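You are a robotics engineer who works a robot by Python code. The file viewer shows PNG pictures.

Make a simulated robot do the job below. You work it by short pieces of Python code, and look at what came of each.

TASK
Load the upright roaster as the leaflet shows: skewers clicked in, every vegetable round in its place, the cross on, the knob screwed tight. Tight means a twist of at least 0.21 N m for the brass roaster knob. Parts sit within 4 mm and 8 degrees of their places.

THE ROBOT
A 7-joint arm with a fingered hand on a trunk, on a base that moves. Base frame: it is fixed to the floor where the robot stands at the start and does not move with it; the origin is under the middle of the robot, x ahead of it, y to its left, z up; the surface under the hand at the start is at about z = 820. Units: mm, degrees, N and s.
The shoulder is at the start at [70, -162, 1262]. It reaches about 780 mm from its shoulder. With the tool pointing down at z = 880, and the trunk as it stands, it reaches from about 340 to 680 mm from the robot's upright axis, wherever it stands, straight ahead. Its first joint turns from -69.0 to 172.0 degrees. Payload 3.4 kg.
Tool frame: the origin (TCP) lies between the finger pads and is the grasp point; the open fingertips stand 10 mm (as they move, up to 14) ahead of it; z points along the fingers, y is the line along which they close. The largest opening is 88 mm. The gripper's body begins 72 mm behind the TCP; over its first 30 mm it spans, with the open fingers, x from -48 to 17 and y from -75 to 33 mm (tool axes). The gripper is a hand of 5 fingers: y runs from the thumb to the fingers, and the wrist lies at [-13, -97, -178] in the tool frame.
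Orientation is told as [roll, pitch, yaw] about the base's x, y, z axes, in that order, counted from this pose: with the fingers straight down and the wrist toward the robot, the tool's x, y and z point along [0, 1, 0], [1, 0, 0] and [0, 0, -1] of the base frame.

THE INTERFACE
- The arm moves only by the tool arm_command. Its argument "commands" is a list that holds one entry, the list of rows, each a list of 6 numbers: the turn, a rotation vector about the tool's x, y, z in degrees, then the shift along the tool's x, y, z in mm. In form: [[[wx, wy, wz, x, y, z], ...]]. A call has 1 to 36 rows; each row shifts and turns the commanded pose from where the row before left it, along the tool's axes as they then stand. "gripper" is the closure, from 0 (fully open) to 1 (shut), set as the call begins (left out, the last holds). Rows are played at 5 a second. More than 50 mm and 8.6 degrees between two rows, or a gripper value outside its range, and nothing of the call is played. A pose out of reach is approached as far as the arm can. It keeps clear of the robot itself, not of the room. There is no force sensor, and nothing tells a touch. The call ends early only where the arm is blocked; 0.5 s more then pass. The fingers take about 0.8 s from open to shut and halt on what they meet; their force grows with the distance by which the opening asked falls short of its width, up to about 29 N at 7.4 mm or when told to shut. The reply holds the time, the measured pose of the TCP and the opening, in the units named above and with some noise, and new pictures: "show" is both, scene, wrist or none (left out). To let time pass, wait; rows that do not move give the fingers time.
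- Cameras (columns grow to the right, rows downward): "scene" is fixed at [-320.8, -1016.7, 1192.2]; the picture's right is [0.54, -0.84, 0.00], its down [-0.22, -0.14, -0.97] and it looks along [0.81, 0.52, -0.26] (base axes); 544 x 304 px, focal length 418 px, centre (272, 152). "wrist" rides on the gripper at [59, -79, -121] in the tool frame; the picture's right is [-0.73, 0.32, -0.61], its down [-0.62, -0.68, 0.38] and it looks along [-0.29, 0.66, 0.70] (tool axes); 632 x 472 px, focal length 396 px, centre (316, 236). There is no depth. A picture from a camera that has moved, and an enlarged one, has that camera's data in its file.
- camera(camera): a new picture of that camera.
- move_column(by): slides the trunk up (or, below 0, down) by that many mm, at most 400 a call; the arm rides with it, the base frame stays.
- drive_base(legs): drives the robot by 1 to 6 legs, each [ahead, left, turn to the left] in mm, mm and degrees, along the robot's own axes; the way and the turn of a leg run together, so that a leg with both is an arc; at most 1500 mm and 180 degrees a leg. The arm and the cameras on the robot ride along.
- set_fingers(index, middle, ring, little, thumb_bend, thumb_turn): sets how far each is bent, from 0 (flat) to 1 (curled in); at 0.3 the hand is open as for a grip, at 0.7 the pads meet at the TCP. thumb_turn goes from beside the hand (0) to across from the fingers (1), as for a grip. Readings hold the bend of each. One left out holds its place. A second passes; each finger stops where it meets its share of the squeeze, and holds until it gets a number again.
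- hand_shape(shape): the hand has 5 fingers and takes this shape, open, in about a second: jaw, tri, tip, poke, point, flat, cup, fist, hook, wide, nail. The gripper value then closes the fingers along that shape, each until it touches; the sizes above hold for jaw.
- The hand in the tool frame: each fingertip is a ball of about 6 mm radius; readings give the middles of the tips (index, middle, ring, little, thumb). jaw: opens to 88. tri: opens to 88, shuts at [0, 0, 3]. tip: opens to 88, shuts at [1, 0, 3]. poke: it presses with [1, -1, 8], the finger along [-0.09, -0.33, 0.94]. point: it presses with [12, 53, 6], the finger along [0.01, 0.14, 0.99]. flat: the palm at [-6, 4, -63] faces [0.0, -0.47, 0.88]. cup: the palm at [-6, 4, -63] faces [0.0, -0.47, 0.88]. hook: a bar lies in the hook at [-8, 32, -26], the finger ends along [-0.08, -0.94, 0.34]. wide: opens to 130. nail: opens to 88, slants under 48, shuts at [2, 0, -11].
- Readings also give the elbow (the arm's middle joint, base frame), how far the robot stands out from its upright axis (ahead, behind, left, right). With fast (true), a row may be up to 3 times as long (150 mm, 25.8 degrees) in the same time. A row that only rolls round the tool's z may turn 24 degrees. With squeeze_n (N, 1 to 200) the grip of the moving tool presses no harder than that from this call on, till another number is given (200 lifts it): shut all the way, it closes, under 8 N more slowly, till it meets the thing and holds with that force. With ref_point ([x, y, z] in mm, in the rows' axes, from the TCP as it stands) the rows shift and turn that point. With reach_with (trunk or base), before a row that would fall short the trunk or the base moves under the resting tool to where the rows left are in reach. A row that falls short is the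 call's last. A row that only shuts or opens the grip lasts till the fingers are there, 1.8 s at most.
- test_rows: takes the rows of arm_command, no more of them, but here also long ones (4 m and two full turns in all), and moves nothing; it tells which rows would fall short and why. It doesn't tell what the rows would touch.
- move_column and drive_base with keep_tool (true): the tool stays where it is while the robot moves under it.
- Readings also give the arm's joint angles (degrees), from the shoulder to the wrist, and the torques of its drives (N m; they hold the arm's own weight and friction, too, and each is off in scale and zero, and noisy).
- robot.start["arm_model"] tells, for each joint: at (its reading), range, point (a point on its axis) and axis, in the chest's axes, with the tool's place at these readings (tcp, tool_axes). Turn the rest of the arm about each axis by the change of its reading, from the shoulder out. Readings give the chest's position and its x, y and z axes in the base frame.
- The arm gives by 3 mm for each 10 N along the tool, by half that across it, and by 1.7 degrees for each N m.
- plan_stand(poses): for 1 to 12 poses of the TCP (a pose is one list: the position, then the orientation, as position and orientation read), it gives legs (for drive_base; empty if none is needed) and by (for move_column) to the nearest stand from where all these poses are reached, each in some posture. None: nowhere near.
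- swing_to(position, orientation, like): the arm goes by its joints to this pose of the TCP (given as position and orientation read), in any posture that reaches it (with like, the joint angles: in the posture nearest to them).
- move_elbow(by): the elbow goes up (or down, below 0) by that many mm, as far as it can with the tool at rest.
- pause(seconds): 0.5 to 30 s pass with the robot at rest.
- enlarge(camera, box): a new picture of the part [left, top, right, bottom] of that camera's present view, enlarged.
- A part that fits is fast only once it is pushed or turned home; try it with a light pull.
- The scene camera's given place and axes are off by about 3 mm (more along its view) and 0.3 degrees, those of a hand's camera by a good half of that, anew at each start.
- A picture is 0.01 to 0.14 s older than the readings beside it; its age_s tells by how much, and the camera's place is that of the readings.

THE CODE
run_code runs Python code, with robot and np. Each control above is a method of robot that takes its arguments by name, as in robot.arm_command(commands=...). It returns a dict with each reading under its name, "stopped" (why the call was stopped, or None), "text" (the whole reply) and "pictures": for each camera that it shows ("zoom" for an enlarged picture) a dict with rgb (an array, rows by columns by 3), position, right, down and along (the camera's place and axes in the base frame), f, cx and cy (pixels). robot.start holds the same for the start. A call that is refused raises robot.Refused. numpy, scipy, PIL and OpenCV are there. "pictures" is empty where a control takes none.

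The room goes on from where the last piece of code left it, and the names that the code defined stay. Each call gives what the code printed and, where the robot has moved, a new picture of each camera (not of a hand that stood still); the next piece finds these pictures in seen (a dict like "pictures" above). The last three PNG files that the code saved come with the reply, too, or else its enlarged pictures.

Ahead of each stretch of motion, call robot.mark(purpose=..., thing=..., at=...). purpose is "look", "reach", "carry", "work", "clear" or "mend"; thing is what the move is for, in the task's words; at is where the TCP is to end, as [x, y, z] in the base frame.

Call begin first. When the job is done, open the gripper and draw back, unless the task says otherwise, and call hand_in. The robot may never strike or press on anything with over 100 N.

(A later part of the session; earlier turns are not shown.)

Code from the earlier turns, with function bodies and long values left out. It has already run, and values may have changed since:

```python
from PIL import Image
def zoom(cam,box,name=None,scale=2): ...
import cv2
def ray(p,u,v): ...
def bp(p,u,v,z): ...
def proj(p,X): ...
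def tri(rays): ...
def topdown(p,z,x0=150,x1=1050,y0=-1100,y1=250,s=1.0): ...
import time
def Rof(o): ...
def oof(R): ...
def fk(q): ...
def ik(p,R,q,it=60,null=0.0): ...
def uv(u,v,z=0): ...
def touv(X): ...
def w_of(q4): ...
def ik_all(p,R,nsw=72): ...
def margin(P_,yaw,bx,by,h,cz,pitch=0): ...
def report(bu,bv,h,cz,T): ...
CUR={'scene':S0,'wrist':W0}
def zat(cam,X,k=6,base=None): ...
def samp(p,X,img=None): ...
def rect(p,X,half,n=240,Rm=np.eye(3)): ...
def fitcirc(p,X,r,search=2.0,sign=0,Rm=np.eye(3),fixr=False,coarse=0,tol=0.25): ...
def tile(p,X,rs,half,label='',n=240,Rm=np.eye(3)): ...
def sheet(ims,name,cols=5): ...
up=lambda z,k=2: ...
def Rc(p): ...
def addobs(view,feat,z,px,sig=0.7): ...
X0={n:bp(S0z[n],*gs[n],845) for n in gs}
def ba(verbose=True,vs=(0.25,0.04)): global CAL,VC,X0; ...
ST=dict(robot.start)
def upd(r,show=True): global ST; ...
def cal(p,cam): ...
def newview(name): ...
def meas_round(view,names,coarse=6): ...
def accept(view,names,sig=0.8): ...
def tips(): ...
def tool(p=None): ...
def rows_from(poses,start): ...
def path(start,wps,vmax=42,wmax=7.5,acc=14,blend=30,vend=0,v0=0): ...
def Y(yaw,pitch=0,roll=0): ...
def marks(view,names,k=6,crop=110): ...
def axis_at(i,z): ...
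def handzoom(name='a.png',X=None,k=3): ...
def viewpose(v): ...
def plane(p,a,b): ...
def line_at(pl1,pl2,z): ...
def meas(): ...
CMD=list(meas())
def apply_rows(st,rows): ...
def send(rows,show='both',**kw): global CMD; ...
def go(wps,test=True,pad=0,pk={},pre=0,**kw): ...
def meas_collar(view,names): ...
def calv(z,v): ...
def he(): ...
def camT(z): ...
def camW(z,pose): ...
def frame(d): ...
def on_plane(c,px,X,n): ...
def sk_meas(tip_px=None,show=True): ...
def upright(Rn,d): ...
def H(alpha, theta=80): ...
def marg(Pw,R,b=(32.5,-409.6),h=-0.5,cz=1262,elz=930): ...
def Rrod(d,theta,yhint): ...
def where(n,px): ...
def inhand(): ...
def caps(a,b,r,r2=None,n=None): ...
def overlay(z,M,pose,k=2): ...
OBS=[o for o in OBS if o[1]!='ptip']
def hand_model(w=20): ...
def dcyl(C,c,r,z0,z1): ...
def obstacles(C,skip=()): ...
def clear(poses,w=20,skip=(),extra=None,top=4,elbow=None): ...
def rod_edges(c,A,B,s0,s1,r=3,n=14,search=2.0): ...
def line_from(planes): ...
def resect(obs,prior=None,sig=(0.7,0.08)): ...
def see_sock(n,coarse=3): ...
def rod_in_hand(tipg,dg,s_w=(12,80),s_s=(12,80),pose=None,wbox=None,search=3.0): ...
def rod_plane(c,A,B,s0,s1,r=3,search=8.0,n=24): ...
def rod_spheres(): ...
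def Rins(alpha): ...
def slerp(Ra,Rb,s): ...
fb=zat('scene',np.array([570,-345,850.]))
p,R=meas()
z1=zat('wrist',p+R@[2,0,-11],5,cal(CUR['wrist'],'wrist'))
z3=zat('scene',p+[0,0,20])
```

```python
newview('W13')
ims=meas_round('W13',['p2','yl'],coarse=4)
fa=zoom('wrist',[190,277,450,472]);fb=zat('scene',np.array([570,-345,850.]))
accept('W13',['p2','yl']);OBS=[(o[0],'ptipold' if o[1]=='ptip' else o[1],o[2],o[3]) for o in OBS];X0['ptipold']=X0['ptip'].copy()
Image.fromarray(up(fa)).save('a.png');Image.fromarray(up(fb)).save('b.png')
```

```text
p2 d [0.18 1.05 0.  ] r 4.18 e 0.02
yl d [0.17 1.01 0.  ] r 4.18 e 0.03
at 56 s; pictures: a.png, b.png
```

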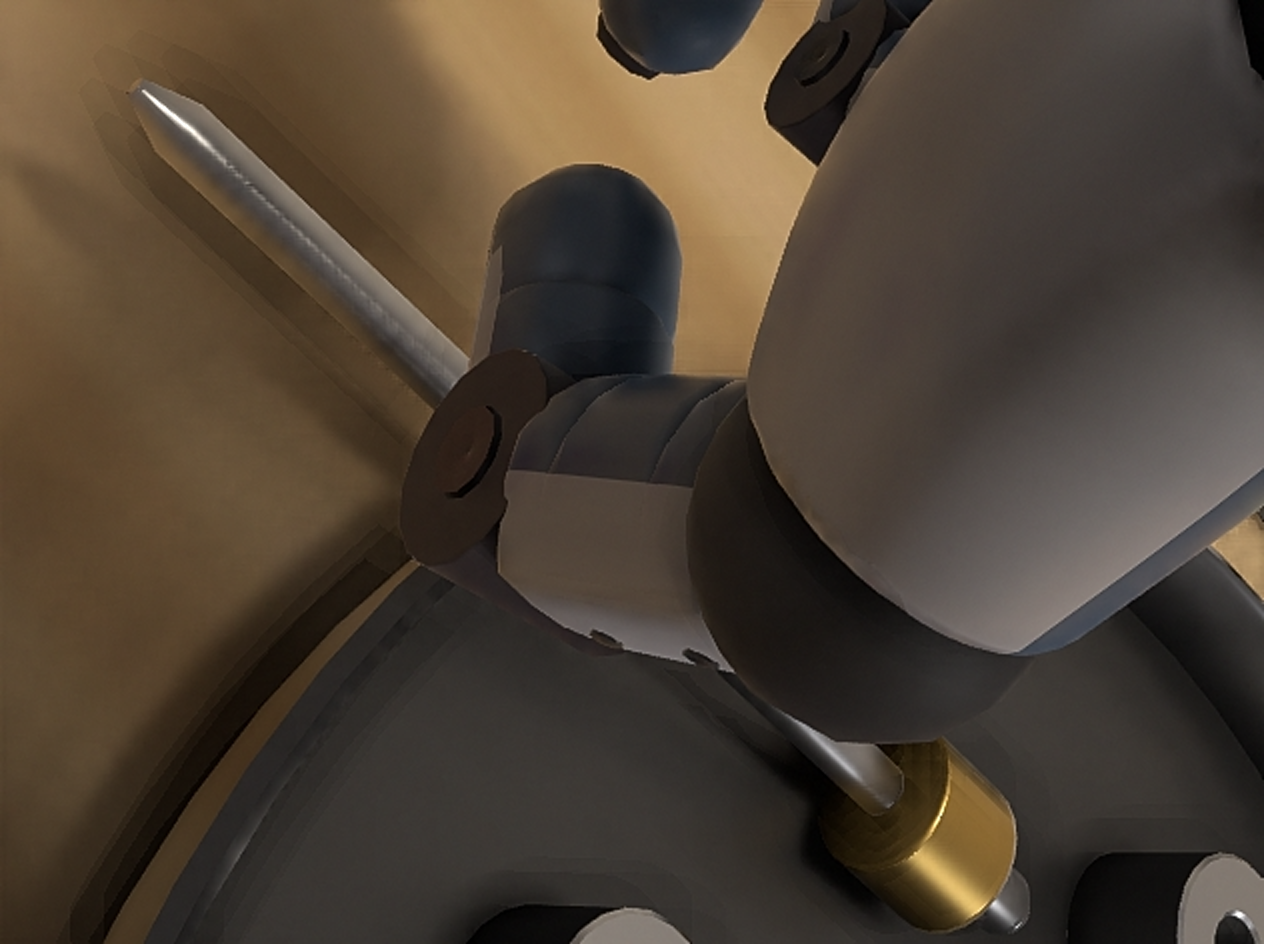

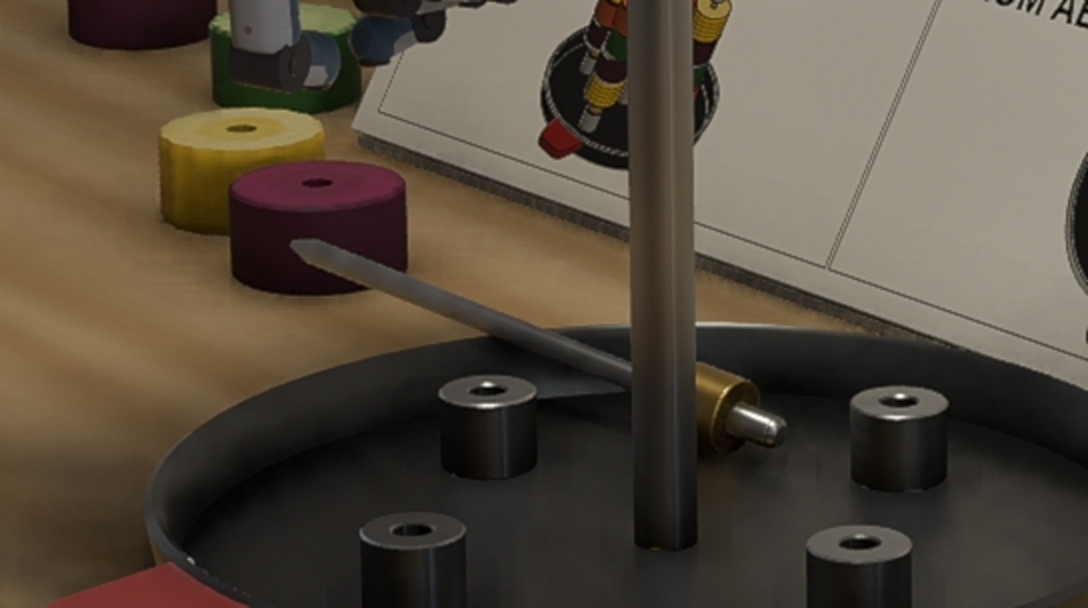

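```python
addobs('W13','ptip',fa,(137/2,87/2),1);addobs('S','ptip',fb,(292/2,244/2),1)
ba(False,vs=(0.7,0.07))
cw,cs=calv(fa,'W13'),cal(fb,'scene')
pl=plane(cw,(137/2,87/2),(883/2,790/2));o,dr=ray(cs,781/2,431/2);peg=o+dr*(pl[1]-pl[0]@o)/(pl[0]@dr)
d=X0['ptip']-peg;print(X0['ptip'],peg,np.linalg.norm(d));d/=np.linalg.norm(d);PS=dict(tip=X0['ptip'].copy(),d=d,peg=X0['ptip']-150*d);print(np.degrees(np.arctan2(d[1],d[0])),np.degrees(np.arcsin(d[2])))
G=np.array([0,0,3.0])
for h_ in(21,24,27):
    for th in(81,84,87):
        Rp=Rrod(PS['d'],th,np.cross(PS['d'],[0,0,1.]));gp=PS['tip']-(122-h_)*PS['d']-Rp@G;print(h_,th,[(a,b[0]) for a,b in clear([(gp,Rp)],14,top=4)],round(marg(gp,Rp,cz=1180)[0]),[(a,b[0]) for a,b in clear([(X0['L']+[0,0,15+h_+3],H(130,th))],14,top=3)])
```

```text
scene [ 2.07 -2.99 -7.38 -0.07  0.15  0.07] [1.11 0.71 1.25 0.04 0.07 0.04]
wrist [-0.78  0.41 -1.55  0.09 -0.11 -0.05] [0.72 1.08 0.78 0.07 0.06 0.06]
rms 0.37808718775762606 []
[ 574.36 -272.99  854.08] [ 565.75 -420.85  835.27] 149.30214347624158
86.6649180218728 7.237800106887218
21 81 [('sockL', 5.6), ('rim', 8.5), ('floor', 8.6), ('post', 9.2)] 19 [('sockB', 9.4), ('post', 12.5), ('rim', 14.4)]
21 84 [('post', 2.3), ('sockL', 5.7), ('floor', 8.7), ('rim', 8.9)] 22 [('sockB', 5.1), ('rim', 6.5), ('post', 12.6)]
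21 87 [('post', -4.6), ('sockL', 5.8), ('floor', 8.3), ('rim', 9.4)] 22 [('rim', -1.4), ('sockB', 0.6), ('gm', 12.6)]
24 81 [('sockL', 5.3), ('rim', 7.0), ('floor', 9.0), ('post', 12.1)] 19 [('sockB', 12.3), ('post', 12.5), ('rim', 17.3)]
24 84 [('post', 5.3), ('sockL', 5.3), ('rim', 7.4), ('floor', 9.1)] 22 [('sockB', 8.1), ('rim', 9.4), ('post', 12.6)]
24 87 [('post', -1.6), ('sockL', 5.4), ('rim', 7.7), ('floor', 8.7)] 22 [('rim', 1.5), ('sockB', 3.6), ('post', 12.7)]
27 81 [('rim', 5.3), ('sockL', 5.3), ('floor', 9.4), ('post', 15.1)] 19 [('post', 12.5), ('sockB', 15.3), ('rim', 20.3)]
27 84 [('sockL', 5.3), ('rim', 5.6), ('post', 8.2), ('floor', 9.5)] 22 [('sockB', 11.1), ('rim', 12.4), ('post', 12.6)]
27 87 [('post', 1.3), ('sockL', 5.3), ('rim', 5.9), ('floor', 9.1)] 22 [('rim', 4.5), ('sockB', 6.6), ('post', 12.7)]
at 56 s; pictures: none, as the robot has not moved
```

```python
G=np.array([0,-0.5,2.7])
Rp=Rrod(PS['d'],84,np.cross(PS['d'],[0,0,1.]));gp=PS['tip']-97*PS['d']-Rp@G
robot.mark(purpose='mend',thing='skewer lying in the pan',at=[float(v) for v in gp.round()])
r=upd(robot.hand_shape(shape='tri'),False)
bias=np.array([-1.4,0,-0.3])
r=go([(gp-bias+[0,0,40],Rp,22,15),(gp-bias+[0,0,12],Rp,8)],gripper=0.82,pad=1);print(ST['fingertips'])
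o1,t1=see_sock('L');o2,t2=see_sock('B');pose=resect([o1,o2]);p,R=pose
zr=zoom('wrist',[70,120,330,340])
pls=[rod_plane(camW(zr,pose),PS['tip'],PS['peg'],12,85,search=3),rod_plane(cw,PS['tip'],PS['peg'],10,45,search=3),rod_plane(cs,PS['tip'],PS['peg'],12,105,search=3)]
print([a[1:] for a in pls]);o,d=line_from([pls[0][0],pls[2][0]]);d*=np.sign(d@PS['d']);tipP=o+d*((PS['tip']-o)@d);print(tipP,d,PS['d'],tipP-97*d,PS['tip']-97*PS['d'])
sheet([t1,t2],'a.png')
```

```text
t 58.6 n 9 at [ 569.68 -370.25  855.72] [ 1.07  0.26 -3.2 ] err [-0.98 -1.11 -1.14 -0.15  0.27  0.13] w 14.2 stop None q [84.8, 11.5, -111.8, 90.7, 44.2, -67.6, 100.1] cz 1174.9
[[7.3, 14.0, 3.6], [-8.7, 13.9, 2.9], [-20.5, -5.9, -45.7], [-31.2, -7.5, -51.9], [0.7, -13.9, 3.5]]
resect [ 0.01  0.37 -0.15 -0.   -0.    0.03] res [-0.05  0.29 -0.04 -0.46]
[(array([0.11, 0.09, 3.  ]), 0.31), (array([0., 0., 3.]), 0.34), (array([-0.28, -0.66,  3.  ]), 0.23)]
[ 574.8  -272.94  853.6 ] [0.05 0.99 0.13] [0.06 0.99 0.13] [ 569.56 -368.95  840.75] [ 568.77 -369.05  841.86]
at 59 s; pictures: scene, wrist, a.png
```

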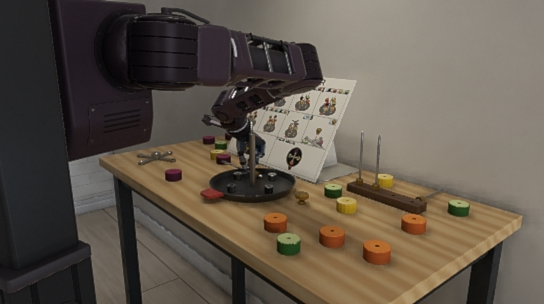

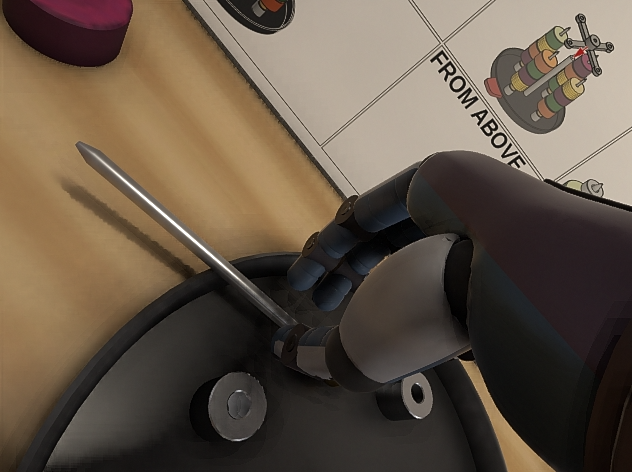

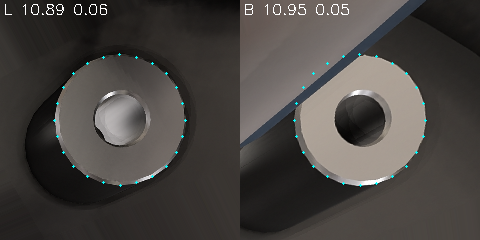

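```python
PS=dict(tip=tipP,d=d,peg=tipP-150*d);Xg=tipP-97*d+[-0.3,0,0.2]
delta=Xg-(p+R@G);print(delta)
r=go([(CMD[0]+delta,CMD[1],5)],pk=dict(acc=4),pad=1);print(ST['fingertips'])
o1,t1=see_sock('L');o2,t2=see_sock('B');pose=resect([o1,o2]);p,R=pose;print('grip point in tool',R.T@(Xg-p),R.T@d)
z3=zat('scene',p);c=cal(z3,'scene');im=up(z3,4).copy()
for t in np.array(ST['fingertips'])[[0,1,4]]:
    u,v=proj(c,p+R@t)*4;cv2.circle(im,(int(u),int(v)),int(4*5.3*c['f']/1110),(0,255,255),1)
z1=zat('wrist',p+R@[3,0,2],4,cal(CUR['wrist'],'wrist'));c=camT(z1);i2=z1['rgb'].copy()
for t in np.array(ST['fingertips'])[[0,1,4]]:
    u,v=proj(c,t);cv2.circle(i2,(int(u),int(v)),int(5.3*c['f']/((t-c['position'])@c['along'])),(0,255,255),1)
sheet([im[380:852,800:1432],i2],'a.png')
```

```text
[  0.08   0.85 -11.92]
t 59.7 n 5 at [ 568.23 -369.08  843.82] [ 0.98  0.16 -3.24] err [-2.51 -0.79 -1.12 -0.25  0.18  0.09] w 14.2 stop None q [83.3, 10.9, -112.2, 89.4, 42.9, -67.1, 100.5] cz 1174.9
[[7.3, 14.0, 3.6], [-8.7, 13.9, 2.9], [-20.5, -5.9, -45.7], [-31.2, -7.5, -51.9], [0.7, -13.9, 3.5]]
resect [ 0.62  0.72 -0.2  -0.   -0.    0.06] res [-0.02  0.41 -0.09 -0.83]
grip point in tool [-0.61  0.44  2.66] [ 0.99 -0.   -0.12]
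at 60 s; pictures: scene, wrist, a.png
```

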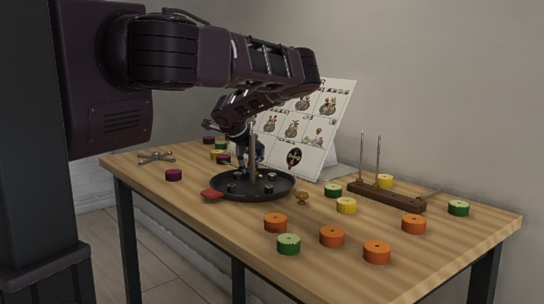

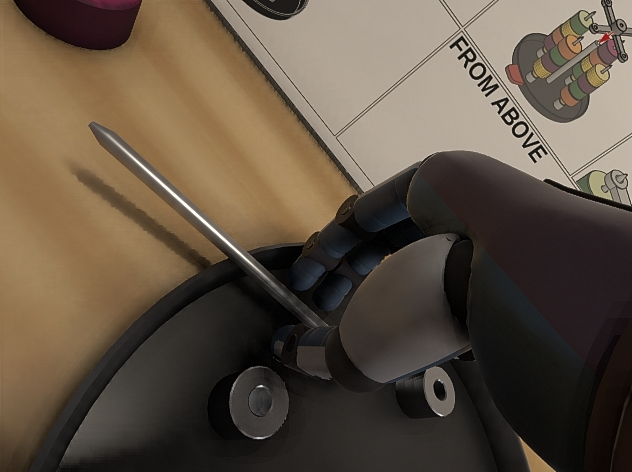

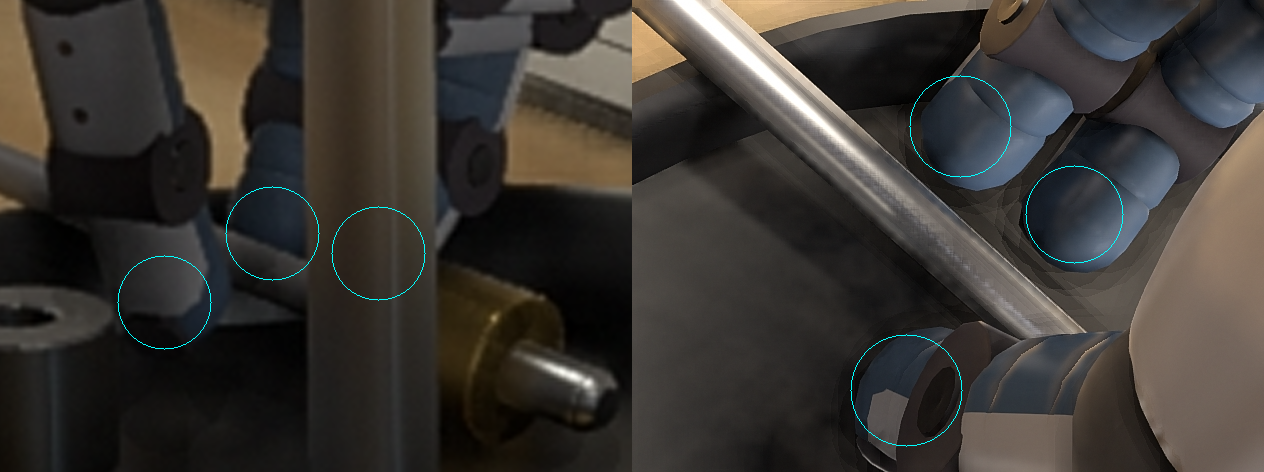

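```python
SKT,SKD=R.T@(PS['tip']-p),R.T@PS['d']
r=send([[0]*6]*5,gripper=1.0,squeeze_n=2.5);print(ST['fingertips'],ST['bend'])
o1,t1=see_sock('L');o2,t2=see_sock('B');pose=resect([o1,o2]);p,R=pose
t_,d_,ims=rod_in_hand(SKT,SKD,pose=pose,wbox=[60,75,340,345],search=8)
z1=zat('wrist',p+R@[3,0,2],4,cal(CUR['wrist'],'wrist'));sheet([ims[0],z1['rgb']],'a.png')
```

```text
t 61.5 n 5 at [ 568.13 -369.09  843.71] [ 0.99  0.17 -3.09] err [-2.61 -0.81 -1.23 -0.23  0.18  0.25] w 2.4 stop None q [83.3, 10.9, -112.2, 89.4, 42.8, -67.0, 100.5] cz 1174.9
[[8.0, 7.5, 2.8], [-7.6, 8.5, 2.6], [-20.8, -6.6, -49.1], [-29.8, -6.7, -55.3], [0.5, -8.7, 3.0]] [0.68, 0.68, 0.97, 0.98, 0.7, 1.0]
resect [ 0.84  0.8  -0.27  0.01  0.   -0.01] res [-0.02 -0.17 -0.1   0.01]
wrist (array([-0.2, -0.2,  3. ]), 0.3) scene (array([ 0.09, -0.15,  3.09]), 0.22) angle 28.0
tip [95.7   0.07 -8.77] dir [ 0.99 -0.01 -0.12] theta 83.0 at x=0 [0.   0.62 2.96]
at 62 s; pictures: scene, wrist, a.png
```

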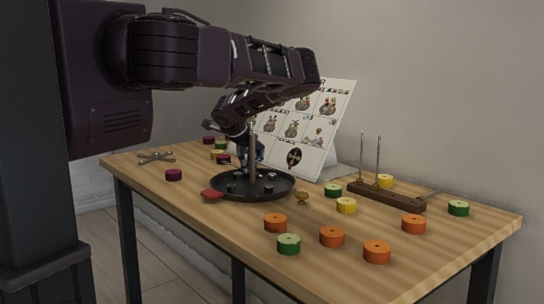

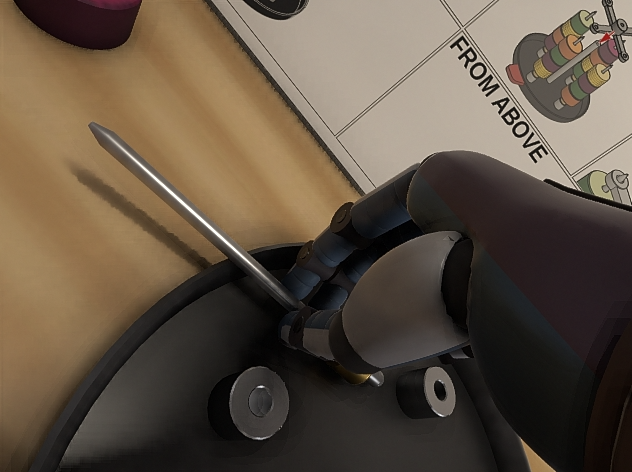

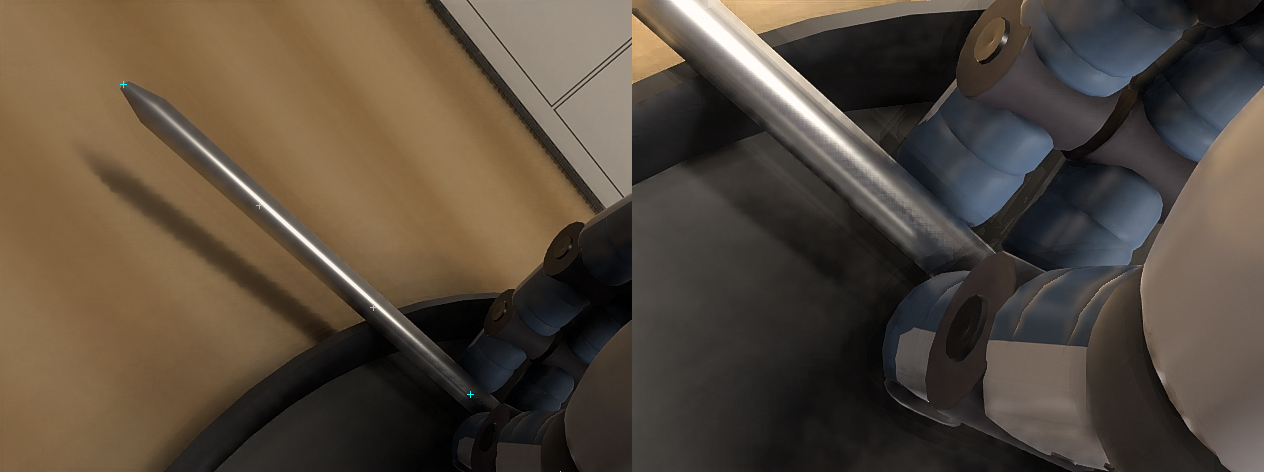

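```python
r=send([[0]*6]*4);print(ST['fingertips'],ST['bend'])
def chk(wbox=[60,55,340,345],**k):
    global pose,t_,d_
    o1,t1=see_sock('L');o2,t2=see_sock('B');pose=resect([o1,o2])
    t_,d_,ims=rod_in_hand(t_,d_,pose=pose,wbox=wbox,search=8,**k);return ims
i0=chk()
robot.mark(purpose='carry',thing='skewer for the left socket',at=[530,-363,885])
r=go([(CMD[0]+[0,2,25],CMD[1],9)],pk=dict(acc=6));print(ST['fingertips'],ST['bend'])
i1=chk();sheet([i0[0],i1[0]],'a.png')
```

```text
t 62.6 n 4 at [ 568.23 -369.1   843.61] [ 0.99  0.17 -3.09] err [-2.51 -0.82 -1.33 -0.23  0.18  0.25] w 4.6 stop None q [83.3, 10.9, -112.2, 89.4, 42.8, -67.0, 100.5] cz 1174.9
[[8.0, 7.5, 2.8], [-7.6, 8.5, 2.6], [-21.3, -5.0, -50.5], [-30.0, -6.1, -54.5], [0.0, -8.1, 1.3]] [0.68, 0.69, 0.98, 0.99, 0.68, 1.0]
resect [ 0.84  0.79 -0.24  0.    0.   -0.01] res [-0.03 -0.17 -0.08  0.01]
wrist (array([2.49, 0.6 , 3.  ]), 0.27) scene (array([1.83, 0.4 , 3.09]), 0.22) angle 26.0
tip [95.53  2.96 -9.56] dir [ 0.99  0.02 -0.13] theta 82.5 at x=0 [0.   0.83 3.01]
t 64.0 n 5 at [ 569.27 -366.07  869.28] [ 1.03  0.2  -3.09] err [-1.47  0.22 -0.66 -0.2   0.21  0.25] w 4.9 stop None q [86.0, 11.2, -111.2, 91.1, 45.5, -68.4, 99.7] cz 1178.7
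[[8.0, 7.5, 2.8], [-7.1, 6.9, 2.7], [-21.3, -5.0, -50.5], [-29.8, -7.1, -55.3], [1.0, -6.7, 1.3]] [0.68, 0.69, 0.98, 0.99, 0.68, 1.0]
resect [ 0.68  0.15 -0.52  0.02  0.    0.  ] res [ 0.26 -0.06 -0.43 -0.01]
wrist (array([8.06, 1.54, 3.18]), 0.29) scene (array([-6.  ,  5.97,  3.18]), 0.14) angle 36.0
tip [84.85 23.72  5.62] dir [0.92 0.35 0.16] theta 100.1 at x=0 [ 0.   -8.82 -9.53]
at 64 s; pictures: scene, wrist, a.png
```

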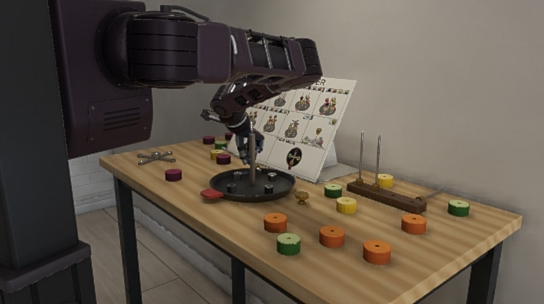

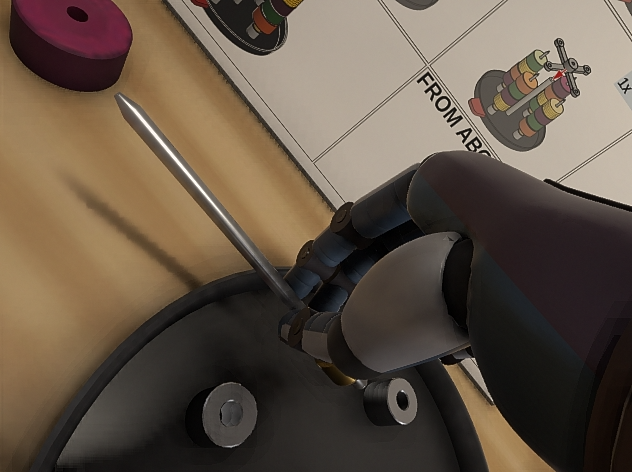

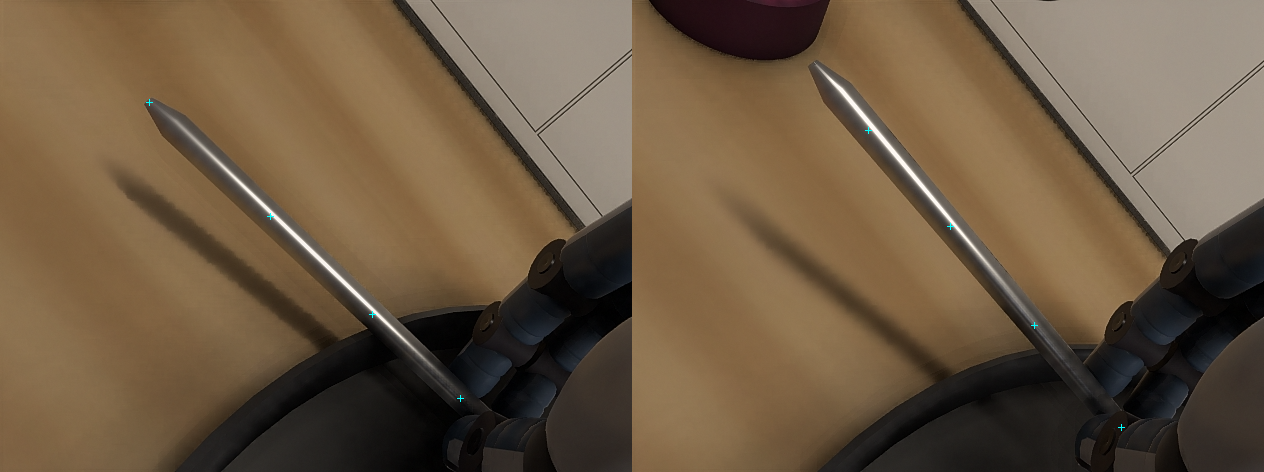

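```python
p,R=pose;zw=zoom('wrist',[95,80,395,400]);zs=zat('scene',p)
Image.fromarray(up(zw)).save('a.png');Image.fromarray(up(zs)).save('b.png')
```

```text
at 64 s; pictures: a.png, b.png
```

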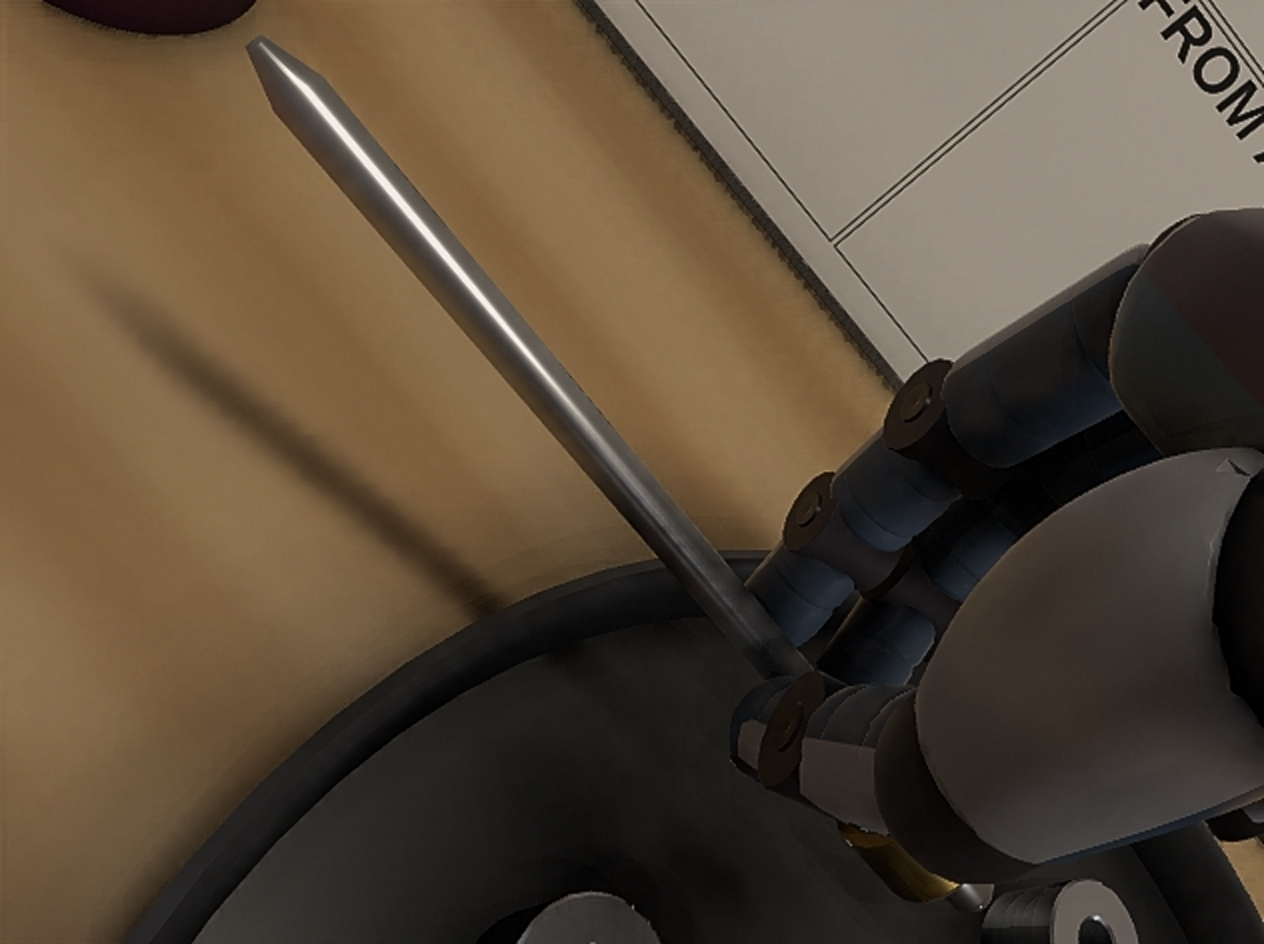

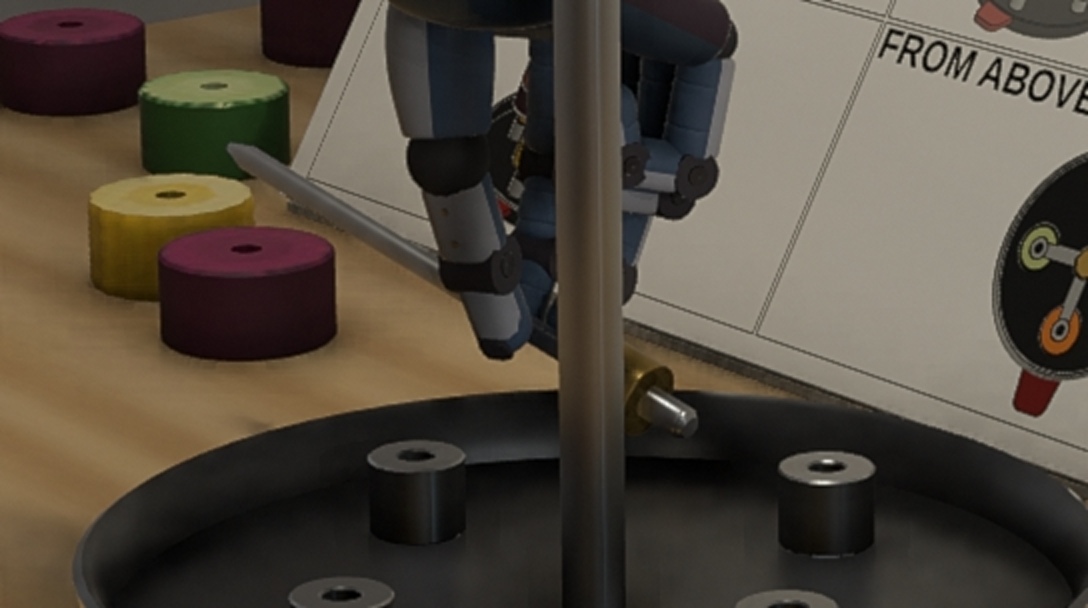

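```python
cw,cs=camW(zw,pose),cal(zs,'scene')
T,e=tri([ray(cw,255/2,42/2),ray(cs,229/2,147/2)]);print(T,e)
pl=plane(cw,(255/2,42/2),(785/2,662/2));o,dr=ray(cs,690/2,426/2);Pg=o+dr*(pl[1]-pl[0]@o)/(pl[0]@dr);print(Pg,np.linalg.norm(T-Pg))
def setrod(T,Pg):
    global t_,d_
    t_=R.T@(T-p);d_=R.T@(T-Pg)/np.linalg.norm(T-Pg);print('tip',t_,'dir',d_,'theta %.1f'%np.degrees(np.arctan2(d_[0],-d_[2])),'at x=0',t_-d_*t_[0]/d_[0],t_[0]/d_[0])
setrod(T,Pg)
t2_,d2_,ims=rod_in_hand(t_,d_,pose=pose,wbox=[60,55,340,345],search=1.5,s_s=(10,70))
```

```text
[ 578.26 -273.54  893.99] [0.19, 0.19]
[ 568.68 -413.86  850.  ] 147.36687489047407
tip [ 93.14   3.25 -23.54] dir [ 0.96  0.01 -0.28] theta 73.7 at x=0 [0.   2.01 3.74] 97.05827447960996
wrist (array([ 0.04, -0.41,  3.  ]), 0.3) scene (array([0.04, 0.19, 3.  ]), 0.17) angle 20.0
tip [ 93.17   3.52 -23.39] dir [ 0.96  0.03 -0.27] theta 74.6 at x=0 [0.   0.23 2.29]
at 64 s; pictures: 351_zoom.png, 352_zoom.png
```

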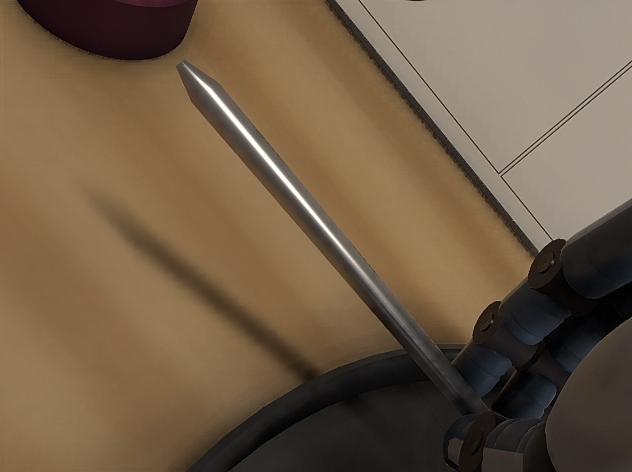

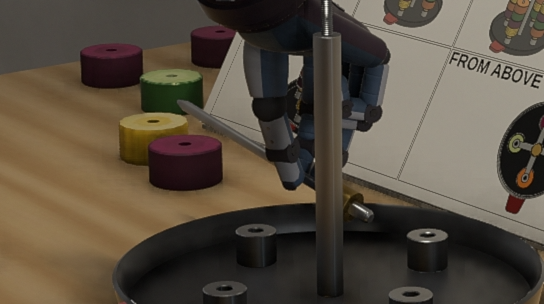

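```python
th=np.radians(63);SKD=np.array([np.sin(th),0.05,-np.cos(th)]);SKD/=np.linalg.norm(SKD);SKT=np.array([0,0.3,2.5])+97*SKD
RL=Rins(132);hov=X0['L']+[0,0,14]-RL@(SKT-150*SKD);print(hov,oof(RL),marg(hov,RL,cz=1179)[0])
opts=[]
for z1_ in(895,910,925):
  for s1 in(0.1,0.2,0.3):
    for z2_ in(930,945):
      for dy in(5,20):
        wps=[(np.r_[CMD[0][:2]+[3,dy],z1_],slerp(CMD[1],RL,s1),None,25),(np.r_[hov[:2]+(20,12),z2_],slerp(CMD[1],RL,0.62),None,35),(hov,RL)]
        ps=path(CMD,wps,vmax=30,wmax=7.5,acc=10);c=clear(ps[1:],4,extra=rod_spheres(),top=2);opts.append((c[0][1][0],z1_,s1,z2_,dy,len(ps),c,wps))
opts.sort(key=lambda a:(-min(a[0],8),a[5],-a[2]))
for b_ in opts[:4]:print(b_[:7])
r=go(opts[0][7],pk=dict(vmax=30,wmax=7.5,acc=10));print(ST['fingertips'],ST['bend'])
p,R=meas();zs=zat('scene',p+[0,0,20],3);Image.fromarray(up(zs)).save('a.png')
```

```text
[ 531.77 -366.59  912.67] [63.   -2.86 42.  ] 27.884380496692046
(8.7, 910, 0.2, 945, 20, 13, [('post', (8.7, 0, (-12, -60, -129))), ('sockL', (13.8, 11, (-43, -2, 24)))])
(9.4, 925, 0.2, 930, 20, 13, [('post', (9.4, 4, (-12, -47, -112))), ('sockL', (13.8, 11, (-43, -2, 24)))])
(10.6, 925, 0.2, 945, 20, 13, [('post', (10.6, 0, (-12, -60, -129))), ('sockL', (13.8, 11, (-43, -2, 24)))])
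(9.8, 910, 0.1, 945, 5, 14, [('post', (9.8, 3, (-12, -47, -112))), ('sockL', (13.8, 12, (-43, -2, 24)))])
t 67.1 n 13 at [ 530.78 -366.33  911.74] [63.19 -2.82 42.32] err [-0.99  0.26 -0.93  0.11  0.17  0.33] w 0.1 stop None q [57.1, 26.2, -70.0, 66.8, 133.2, -54.1, -14.8] cz 1174.6
[[6.9, 4.2, 4.0], [-6.7, 2.8, 2.1], [-21.3, -5.0, -50.5], [-31.1, -7.1, -55.4], [0.2, -4.0, 1.9]] [0.7, 0.71, 0.98, 0.98, 0.7, 1.0]
at 67 s; pictures: scene, wrist, a.png
```

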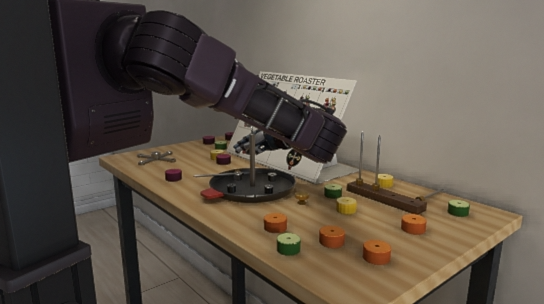

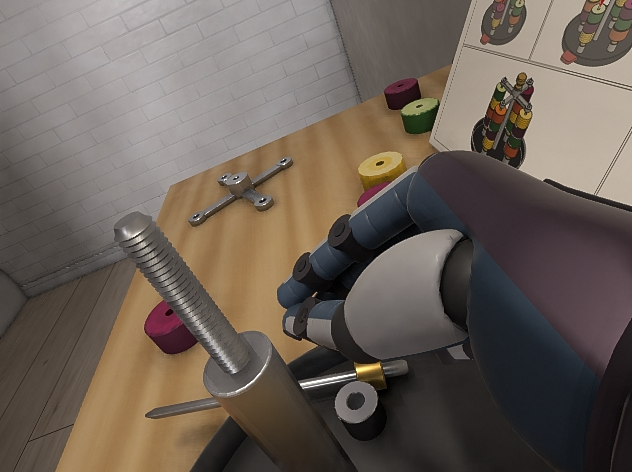

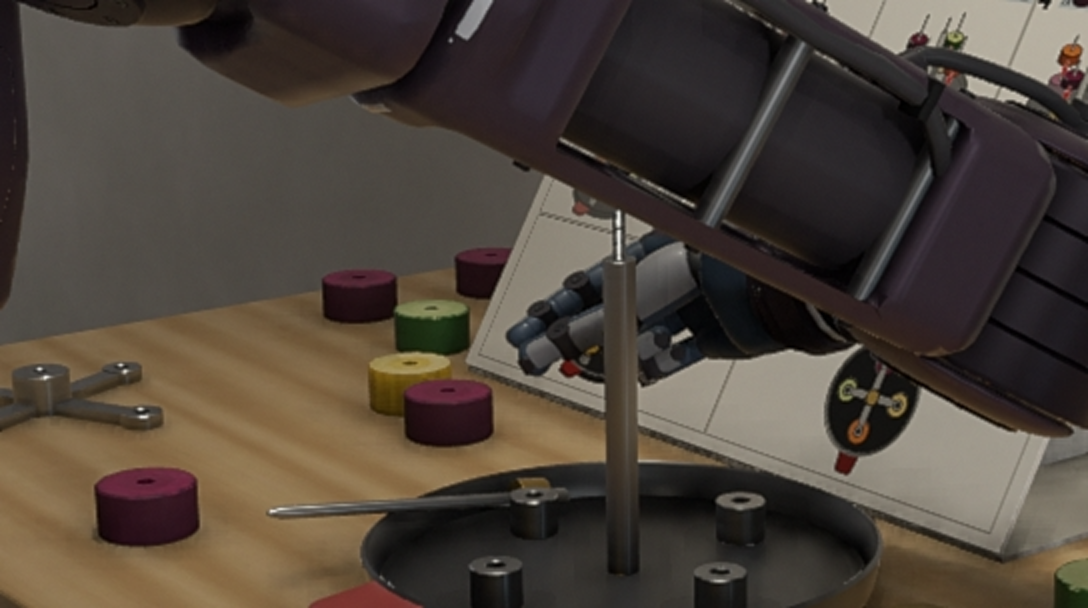

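```python
time.sleep(0.5);newview('W14')
ims=meas_round('W14',['L','yl','gl','p3'],coarse=5);sheet(ims,'c.png')
fa=zoom('wrist',[130,290,430,472]);fb=zoom('scene',[180,150,271,201])
Image.fromarray(up(fa)).save('a.png');Image.fromarray(up(fb)).save('b.png')
zx=zoom('wrist',[180,135,305,235]);zt=zoom('wrist',[85,190,190,269])
```

```text
L d [ 0.1  -0.52  0.  ] r 10.75 e 0.09
yl d [-1.68 -2.15  0.  ] r 4.12 e 0.06
gl d [-2.7  -2.75  0.  ] r 4.11 e 0.07
p3 d [-3.94 -4.48  0.  ] r 4.09 e 0.11
at 67 s; pictures: c.png, a.png, b.png
```

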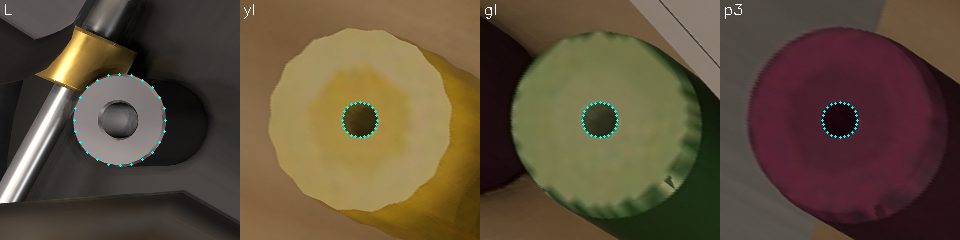

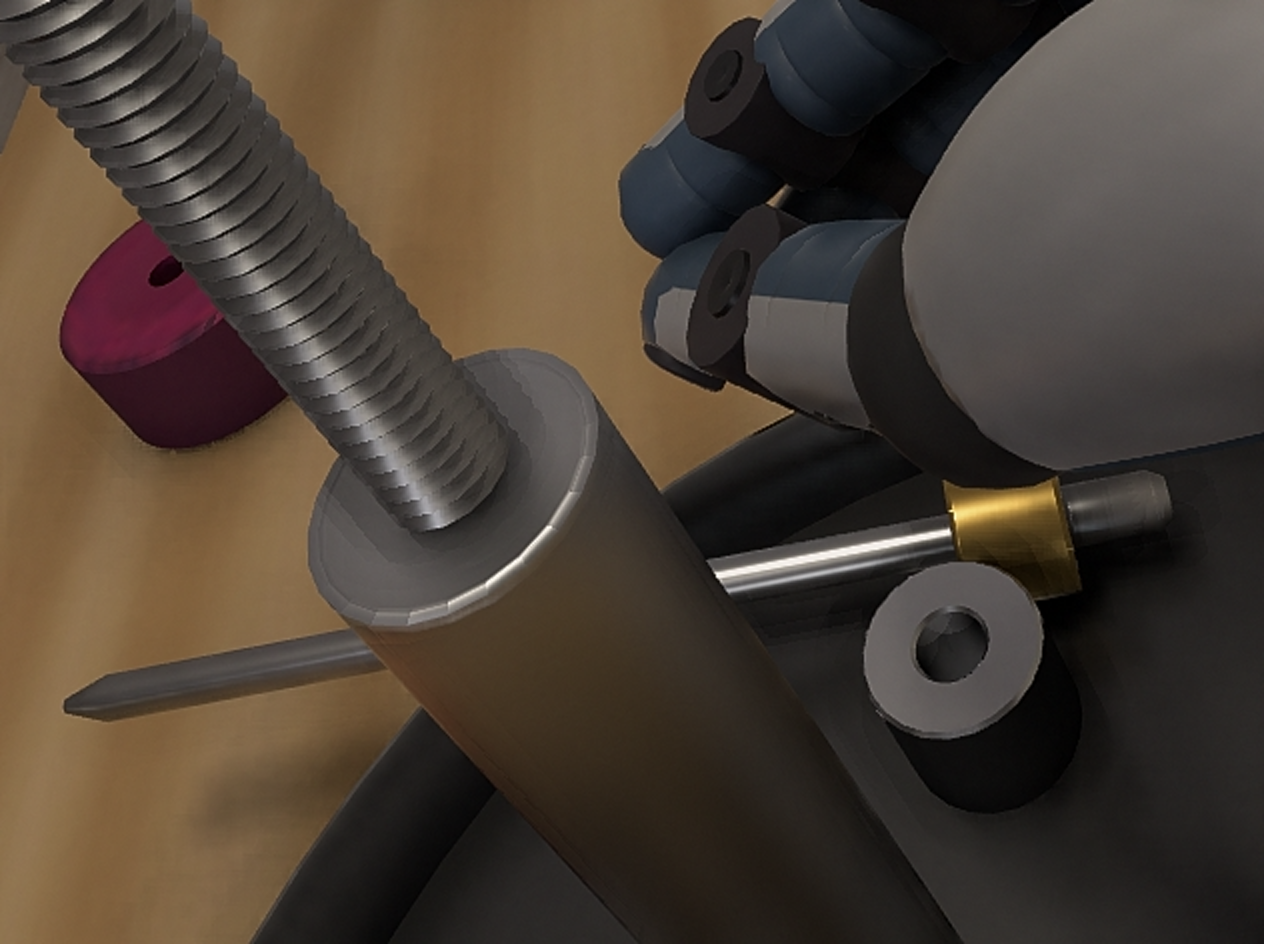

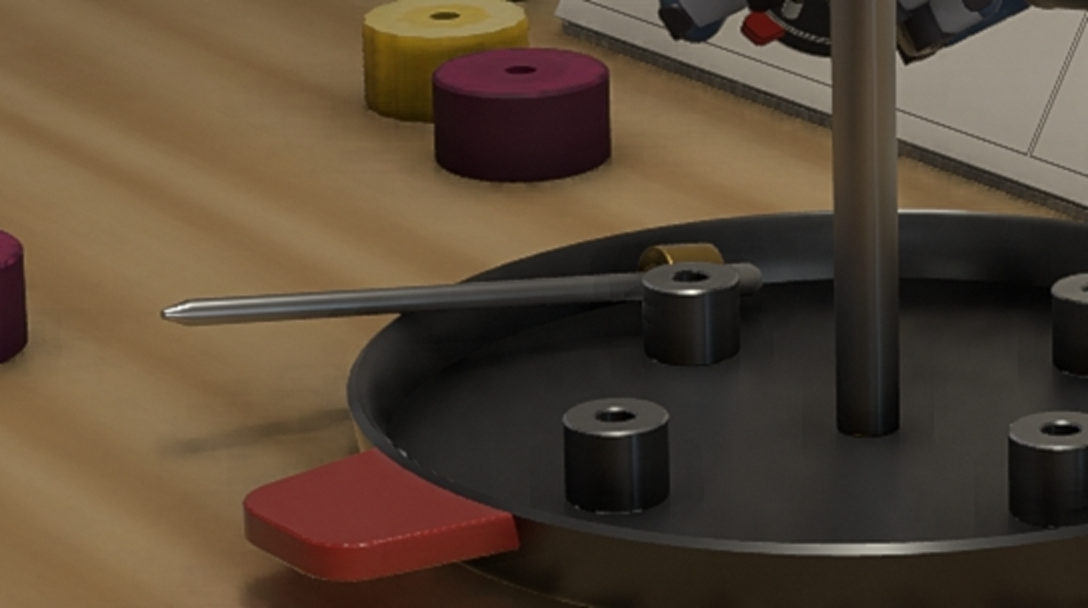

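```python
accept('W14',['L','yl','gl','p3'],1.2)
OBS=[(o[0],'ptipold2' if o[1]=='ptip' else o[1],o[2],o[3]) for o in OBS];X0['ptipold2']=X0['ptip'].copy()
X0['ptip']=np.array([450,-280,854.]);addobs('W14','ptip',fa,(64/2,707/2),1);addobs('S','ptip',fb,(162/2,314/2),1)
addobs('W14','sh',fa,(452/2,482/2),5)
ba(False,vs=(0.7,0.07))
cw,cs=calv(fa,'W14'),cal(fb,'scene')
peg,e=tri([ray(cw,1171/2,500/2),ray(cs,761/2,276/2)]);d=X0['ptip']-peg;print(X0['ptip'],peg,e,np.linalg.norm(d));d/=np.linalg.norm(d)
PS=dict(tip=X0['ptip'].copy(),d=d,peg=X0['ptip']-150*d);print(np.degrees(np.arctan2(d[1],d[0])),np.degrees(np.arcsin(d[2])))
for h_ in(18,21,24,28):
    for th in(85,90):
        Rp=Rrod(PS['d'],th,np.cross(PS['d'],[0,0,1.]));gp=PS['tip']-(122-h_)*PS['d']-Rp@G;print(h_,th,gp,[(a,b[0]) for a,b in clear([(gp,Rp)],14,top=4)],round(marg(gp,Rp,cz=1180)[0]))
print(X0['p3'],X0['gl'],X0['yl'])
```

```text
scene [ 2.48 -3.14 -6.89 -0.08  0.11  0.06] [1.03 0.69 1.11 0.04 0.06 0.04]
wrist [-1.3  -0.11 -1.47  0.13 -0.1  -0.09] [0.5  0.79 0.52 0.06 0.06 0.05]
rms 0.37433678974414036 []
[ 428.19 -298.76  853.05] [ 563.97 -358.93  834.85] [0.19, 0.19] 149.62131114171305
156.09956025380149 6.983853018436135
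18 85 [ 522.85 -340.17  843.1 ] [('post', -32.7), ('sockL', -0.5), ('rim', 0.2), ('floor', 7.4)] 44
18 90 [ 523.07 -340.26  843.08] [('post', -32.2), ('sockL', -0.9), ('rim', 0.5), ('floor', 6.8)] 44
21 85 [ 520.13 -338.96  843.46] [('post', -30.2), ('rim', -0.5), ('sockL', 2.4), ('floor', 7.7)] 44
21 90 [ 520.35 -339.06  843.45] [('post', -34.3), ('rim', -0.1), ('sockL', 2.0), ('floor', 7.1)] 44
24 85 [ 517.41 -337.75  843.83] [('post', -27.5), ('rim', -1.2), ('sockL', 5.4), ('floor', 8.1)] 44
24 90 [ 517.62 -337.85  843.81] [('post', -35.6), ('rim', -0.7), ('sockL', 5.0), ('floor', 7.5)] 44
28 85 [ 513.78 -336.15  844.31] [('post', -23.8), ('rim', -2.0), ('floor', 8.6), ('sockL', 9.3)] 44
28 90 [ 513.99 -336.24  844.3 ] [('post', -35.0), ('rim', -1.5), ('floor', 8.0), ('sockL', 8.9)] 45
[814.73 -14.65 844.91] [ 776.97 -102.97  844.91] [ 675.48 -171.14  844.91]
at 67 s; pictures: none, as the robot has not moved
```

```python
G=np.array([0,1.5,3.0]);yh=np.cross(PS['d'],[0,0,1.])
for th in(15,25,35,45):
    Rp=Rrod(PS['d'],th,yh);gp=PS['tip']-32*PS['d']-Rp@G;m,q,el=marg(gp,Rp,cz=1176)
    print(th,gp,oof(Rp),round(m),q,el,[(a,b[0]) for a,b in clear([(gp,Rp)],20,top=4,elbow=el)])
print(ST['joint angles'],ST['elbow'])
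th=28;Rp=Rrod(PS['d'],th,yh);gp=PS['tip']-32*PS['d']-Rp@G
opts=[]
for z1_ in(960,990):
  for p2_ in((500,-320,975),(480,-310,950),(500,-300,950)):
    for s in(0.4,0.5,0.6):
        wps=[(np.r_[CMD[0][:2]+[8,10],z1_],slerp(CMD[1],Rp,0.2),None,35),(np.array(p2_,float),slerp(CMD[1],Rp,s),None,35),(gp+[-6,3,28],Rp)]
        ps=path(CMD,wps,vmax=36,wmax=8,acc=12);c=clear(ps[1:],20,top=2);opts.append((c[0][1][0],z1_,p2_,s,len(ps),c,wps))
opts.sort(key=lambda a:(-min(a[0],12),a[4]))
for b_ in opts[:3]:print(b_[:6])
print(robot.test_rows(commands=[rows_from(path(CMD,opts[0][6]+[(gp,Rp)],vmax=36,wmax=8,acc=12),CMD)])['text'])
```

```text
15 [ 454.08 -311.88  850.28] [-68.02   0.    66.1 ] -4 [ 37.42  10.21 -94.3  109.14 -35.22 -84.68   7.1 ] [ 288.47 -597.41  930.02] [('rim', 1.5), ('table', 16.2), ('floor', 17.1), ('p1', 38.7)]
25 [ 454.3  -311.97  850.74] [-58.02   0.    66.1 ] -3 [ 38.08  11.38 -89.24 112.9  -24.27 -83.63   7.  ] [ 292.83 -603.72  934.21] [('rim', 1.6), ('table', 16.7), ('floor', 17.2), ('p1', 40.1)]
35 [ 454.58 -312.1   851.16] [-48.02   0.    66.1 ] -1 [ 38.73  12.48 -83.72 115.23 -12.72 -82.29   6.97] [ 297.15 -609.92  938.67] [('rim', 1.7), ('floor', 17.3), ('table', 17.5), ('p1', 42.2)]
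45 [ 454.93 -312.25  851.52] [-38.02   0.    66.1 ] 10 [  91.     -0.65 -131.3   116.03   15.36  -71.43   70.6 ] [ 411.15 -546.25 1163.6 ] [('rim', 1.7), ('floor', 17.4), ('table', 18.3), ('p1', 44.8)]
[57.1, 26.2, -70.0, 66.8, 133.2, -54.1, -14.8] [346.2, -687.7, 1024.4]
(12.4, 960, (500, -320, 975), 0.4, 18, [('post', (12.4, 0, (0, -27, -45))), ('rim', (29.8, 16, (0, -16, 2)))])
(12.4, 960, (500, -320, 975), 0.5, 18, [('post', (12.4, 0, (0, -27, -45))), ('rim', (29.8, 16, (0, -16, 2)))])
(12.4, 960, (500, -320, 975), 0.6, 18, [('post', (12.4, 0, (0, -27, -45))), ('rim', (29.8, 16, (0, -16, 2)))])
would fall short: row 18 (row 18: joint 2, 3, 6 at its end (1 is at the shoulder); short by 17.0 mm and 2.0 degrees; another posture of the arm reaches the last pose; with reach_with the robot looks for a place from which the rows are in reach)
fingertips at the last pose, as now bent (base frame): [[454.0, -308.0, 842.0], [460.0, -312.0, 854.0], [425.0, -305.0, 896.0], [425.0, -308.0, 907.0], [453.0, -316.0, 849.0]]
at 67 s; pictures: scene, wrist
```

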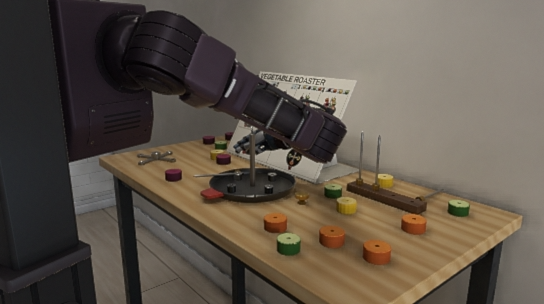

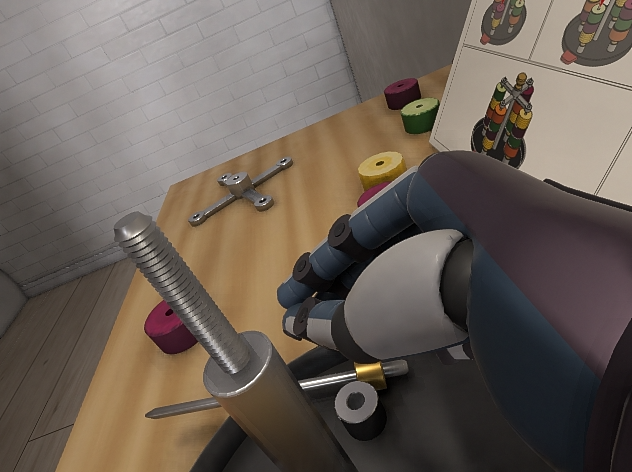

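```python
for cz in(1176,1220,1262,1300):
  print(cz,end=' ')
  for th in(25,30,35,40,45,50):
    Rp=Rrod(PS['d'],th,yh);gp=PS['tip']-27*PS['d']-Rp@G;m,q,el=marg(gp,Rp,cz=cz);print(th,round(m),end=' | ')
  print('L',round(marg(X0['L']+[0,0,110],Y(66),cz=cz)[0]),round(marg(X0['L']+[0,0,135],Y(66),cz=cz)[0]))
Rp=Rrod(PS['d'],40,yh);gp=PS['tip']-27*PS['d']-Rp@G;print(clear([(gp,Rp)],16))
print(clear([(CMD[0]+[0,0,z],CMD[1]) for z in range(0,90,10)],5))
```

```text
1176 25 -3 | 30 -4 | 35 -2 | 40 1 | 45 9 | 50 15 | L 42 40
1220 25 11 | 30 11 | 35 12 | 40 10 | 45 10 | 50 15 | L 41 41
1262 25 27 | 30 26 | 35 26 | 40 25 | 45 23 | 50 19 | L 44 42
1300 25 29 | 30 28 | 35 29 | 40 28 | 45 27 | 50 26 | L 45 44
[('rim', (5.6, 0, (0, -14, 2))), ('table', (18.5, 0, (7, 14, 3))), ('floor', (19.5, 0, (0, -14, 2))), ('p1', (43.1, 0, (8, 31, -26)))]
[('post', (13.7, 3, (0, -23, -45))), ('sockL', (55.2, 0, (-7, 9, 3))), ('sockB', (58.3, 0, (-32, -3, -36))), ('rim', (59.9, 0, (-35, 15, -36)))]
at 67 s; pictures: none, as the robot has not moved
```

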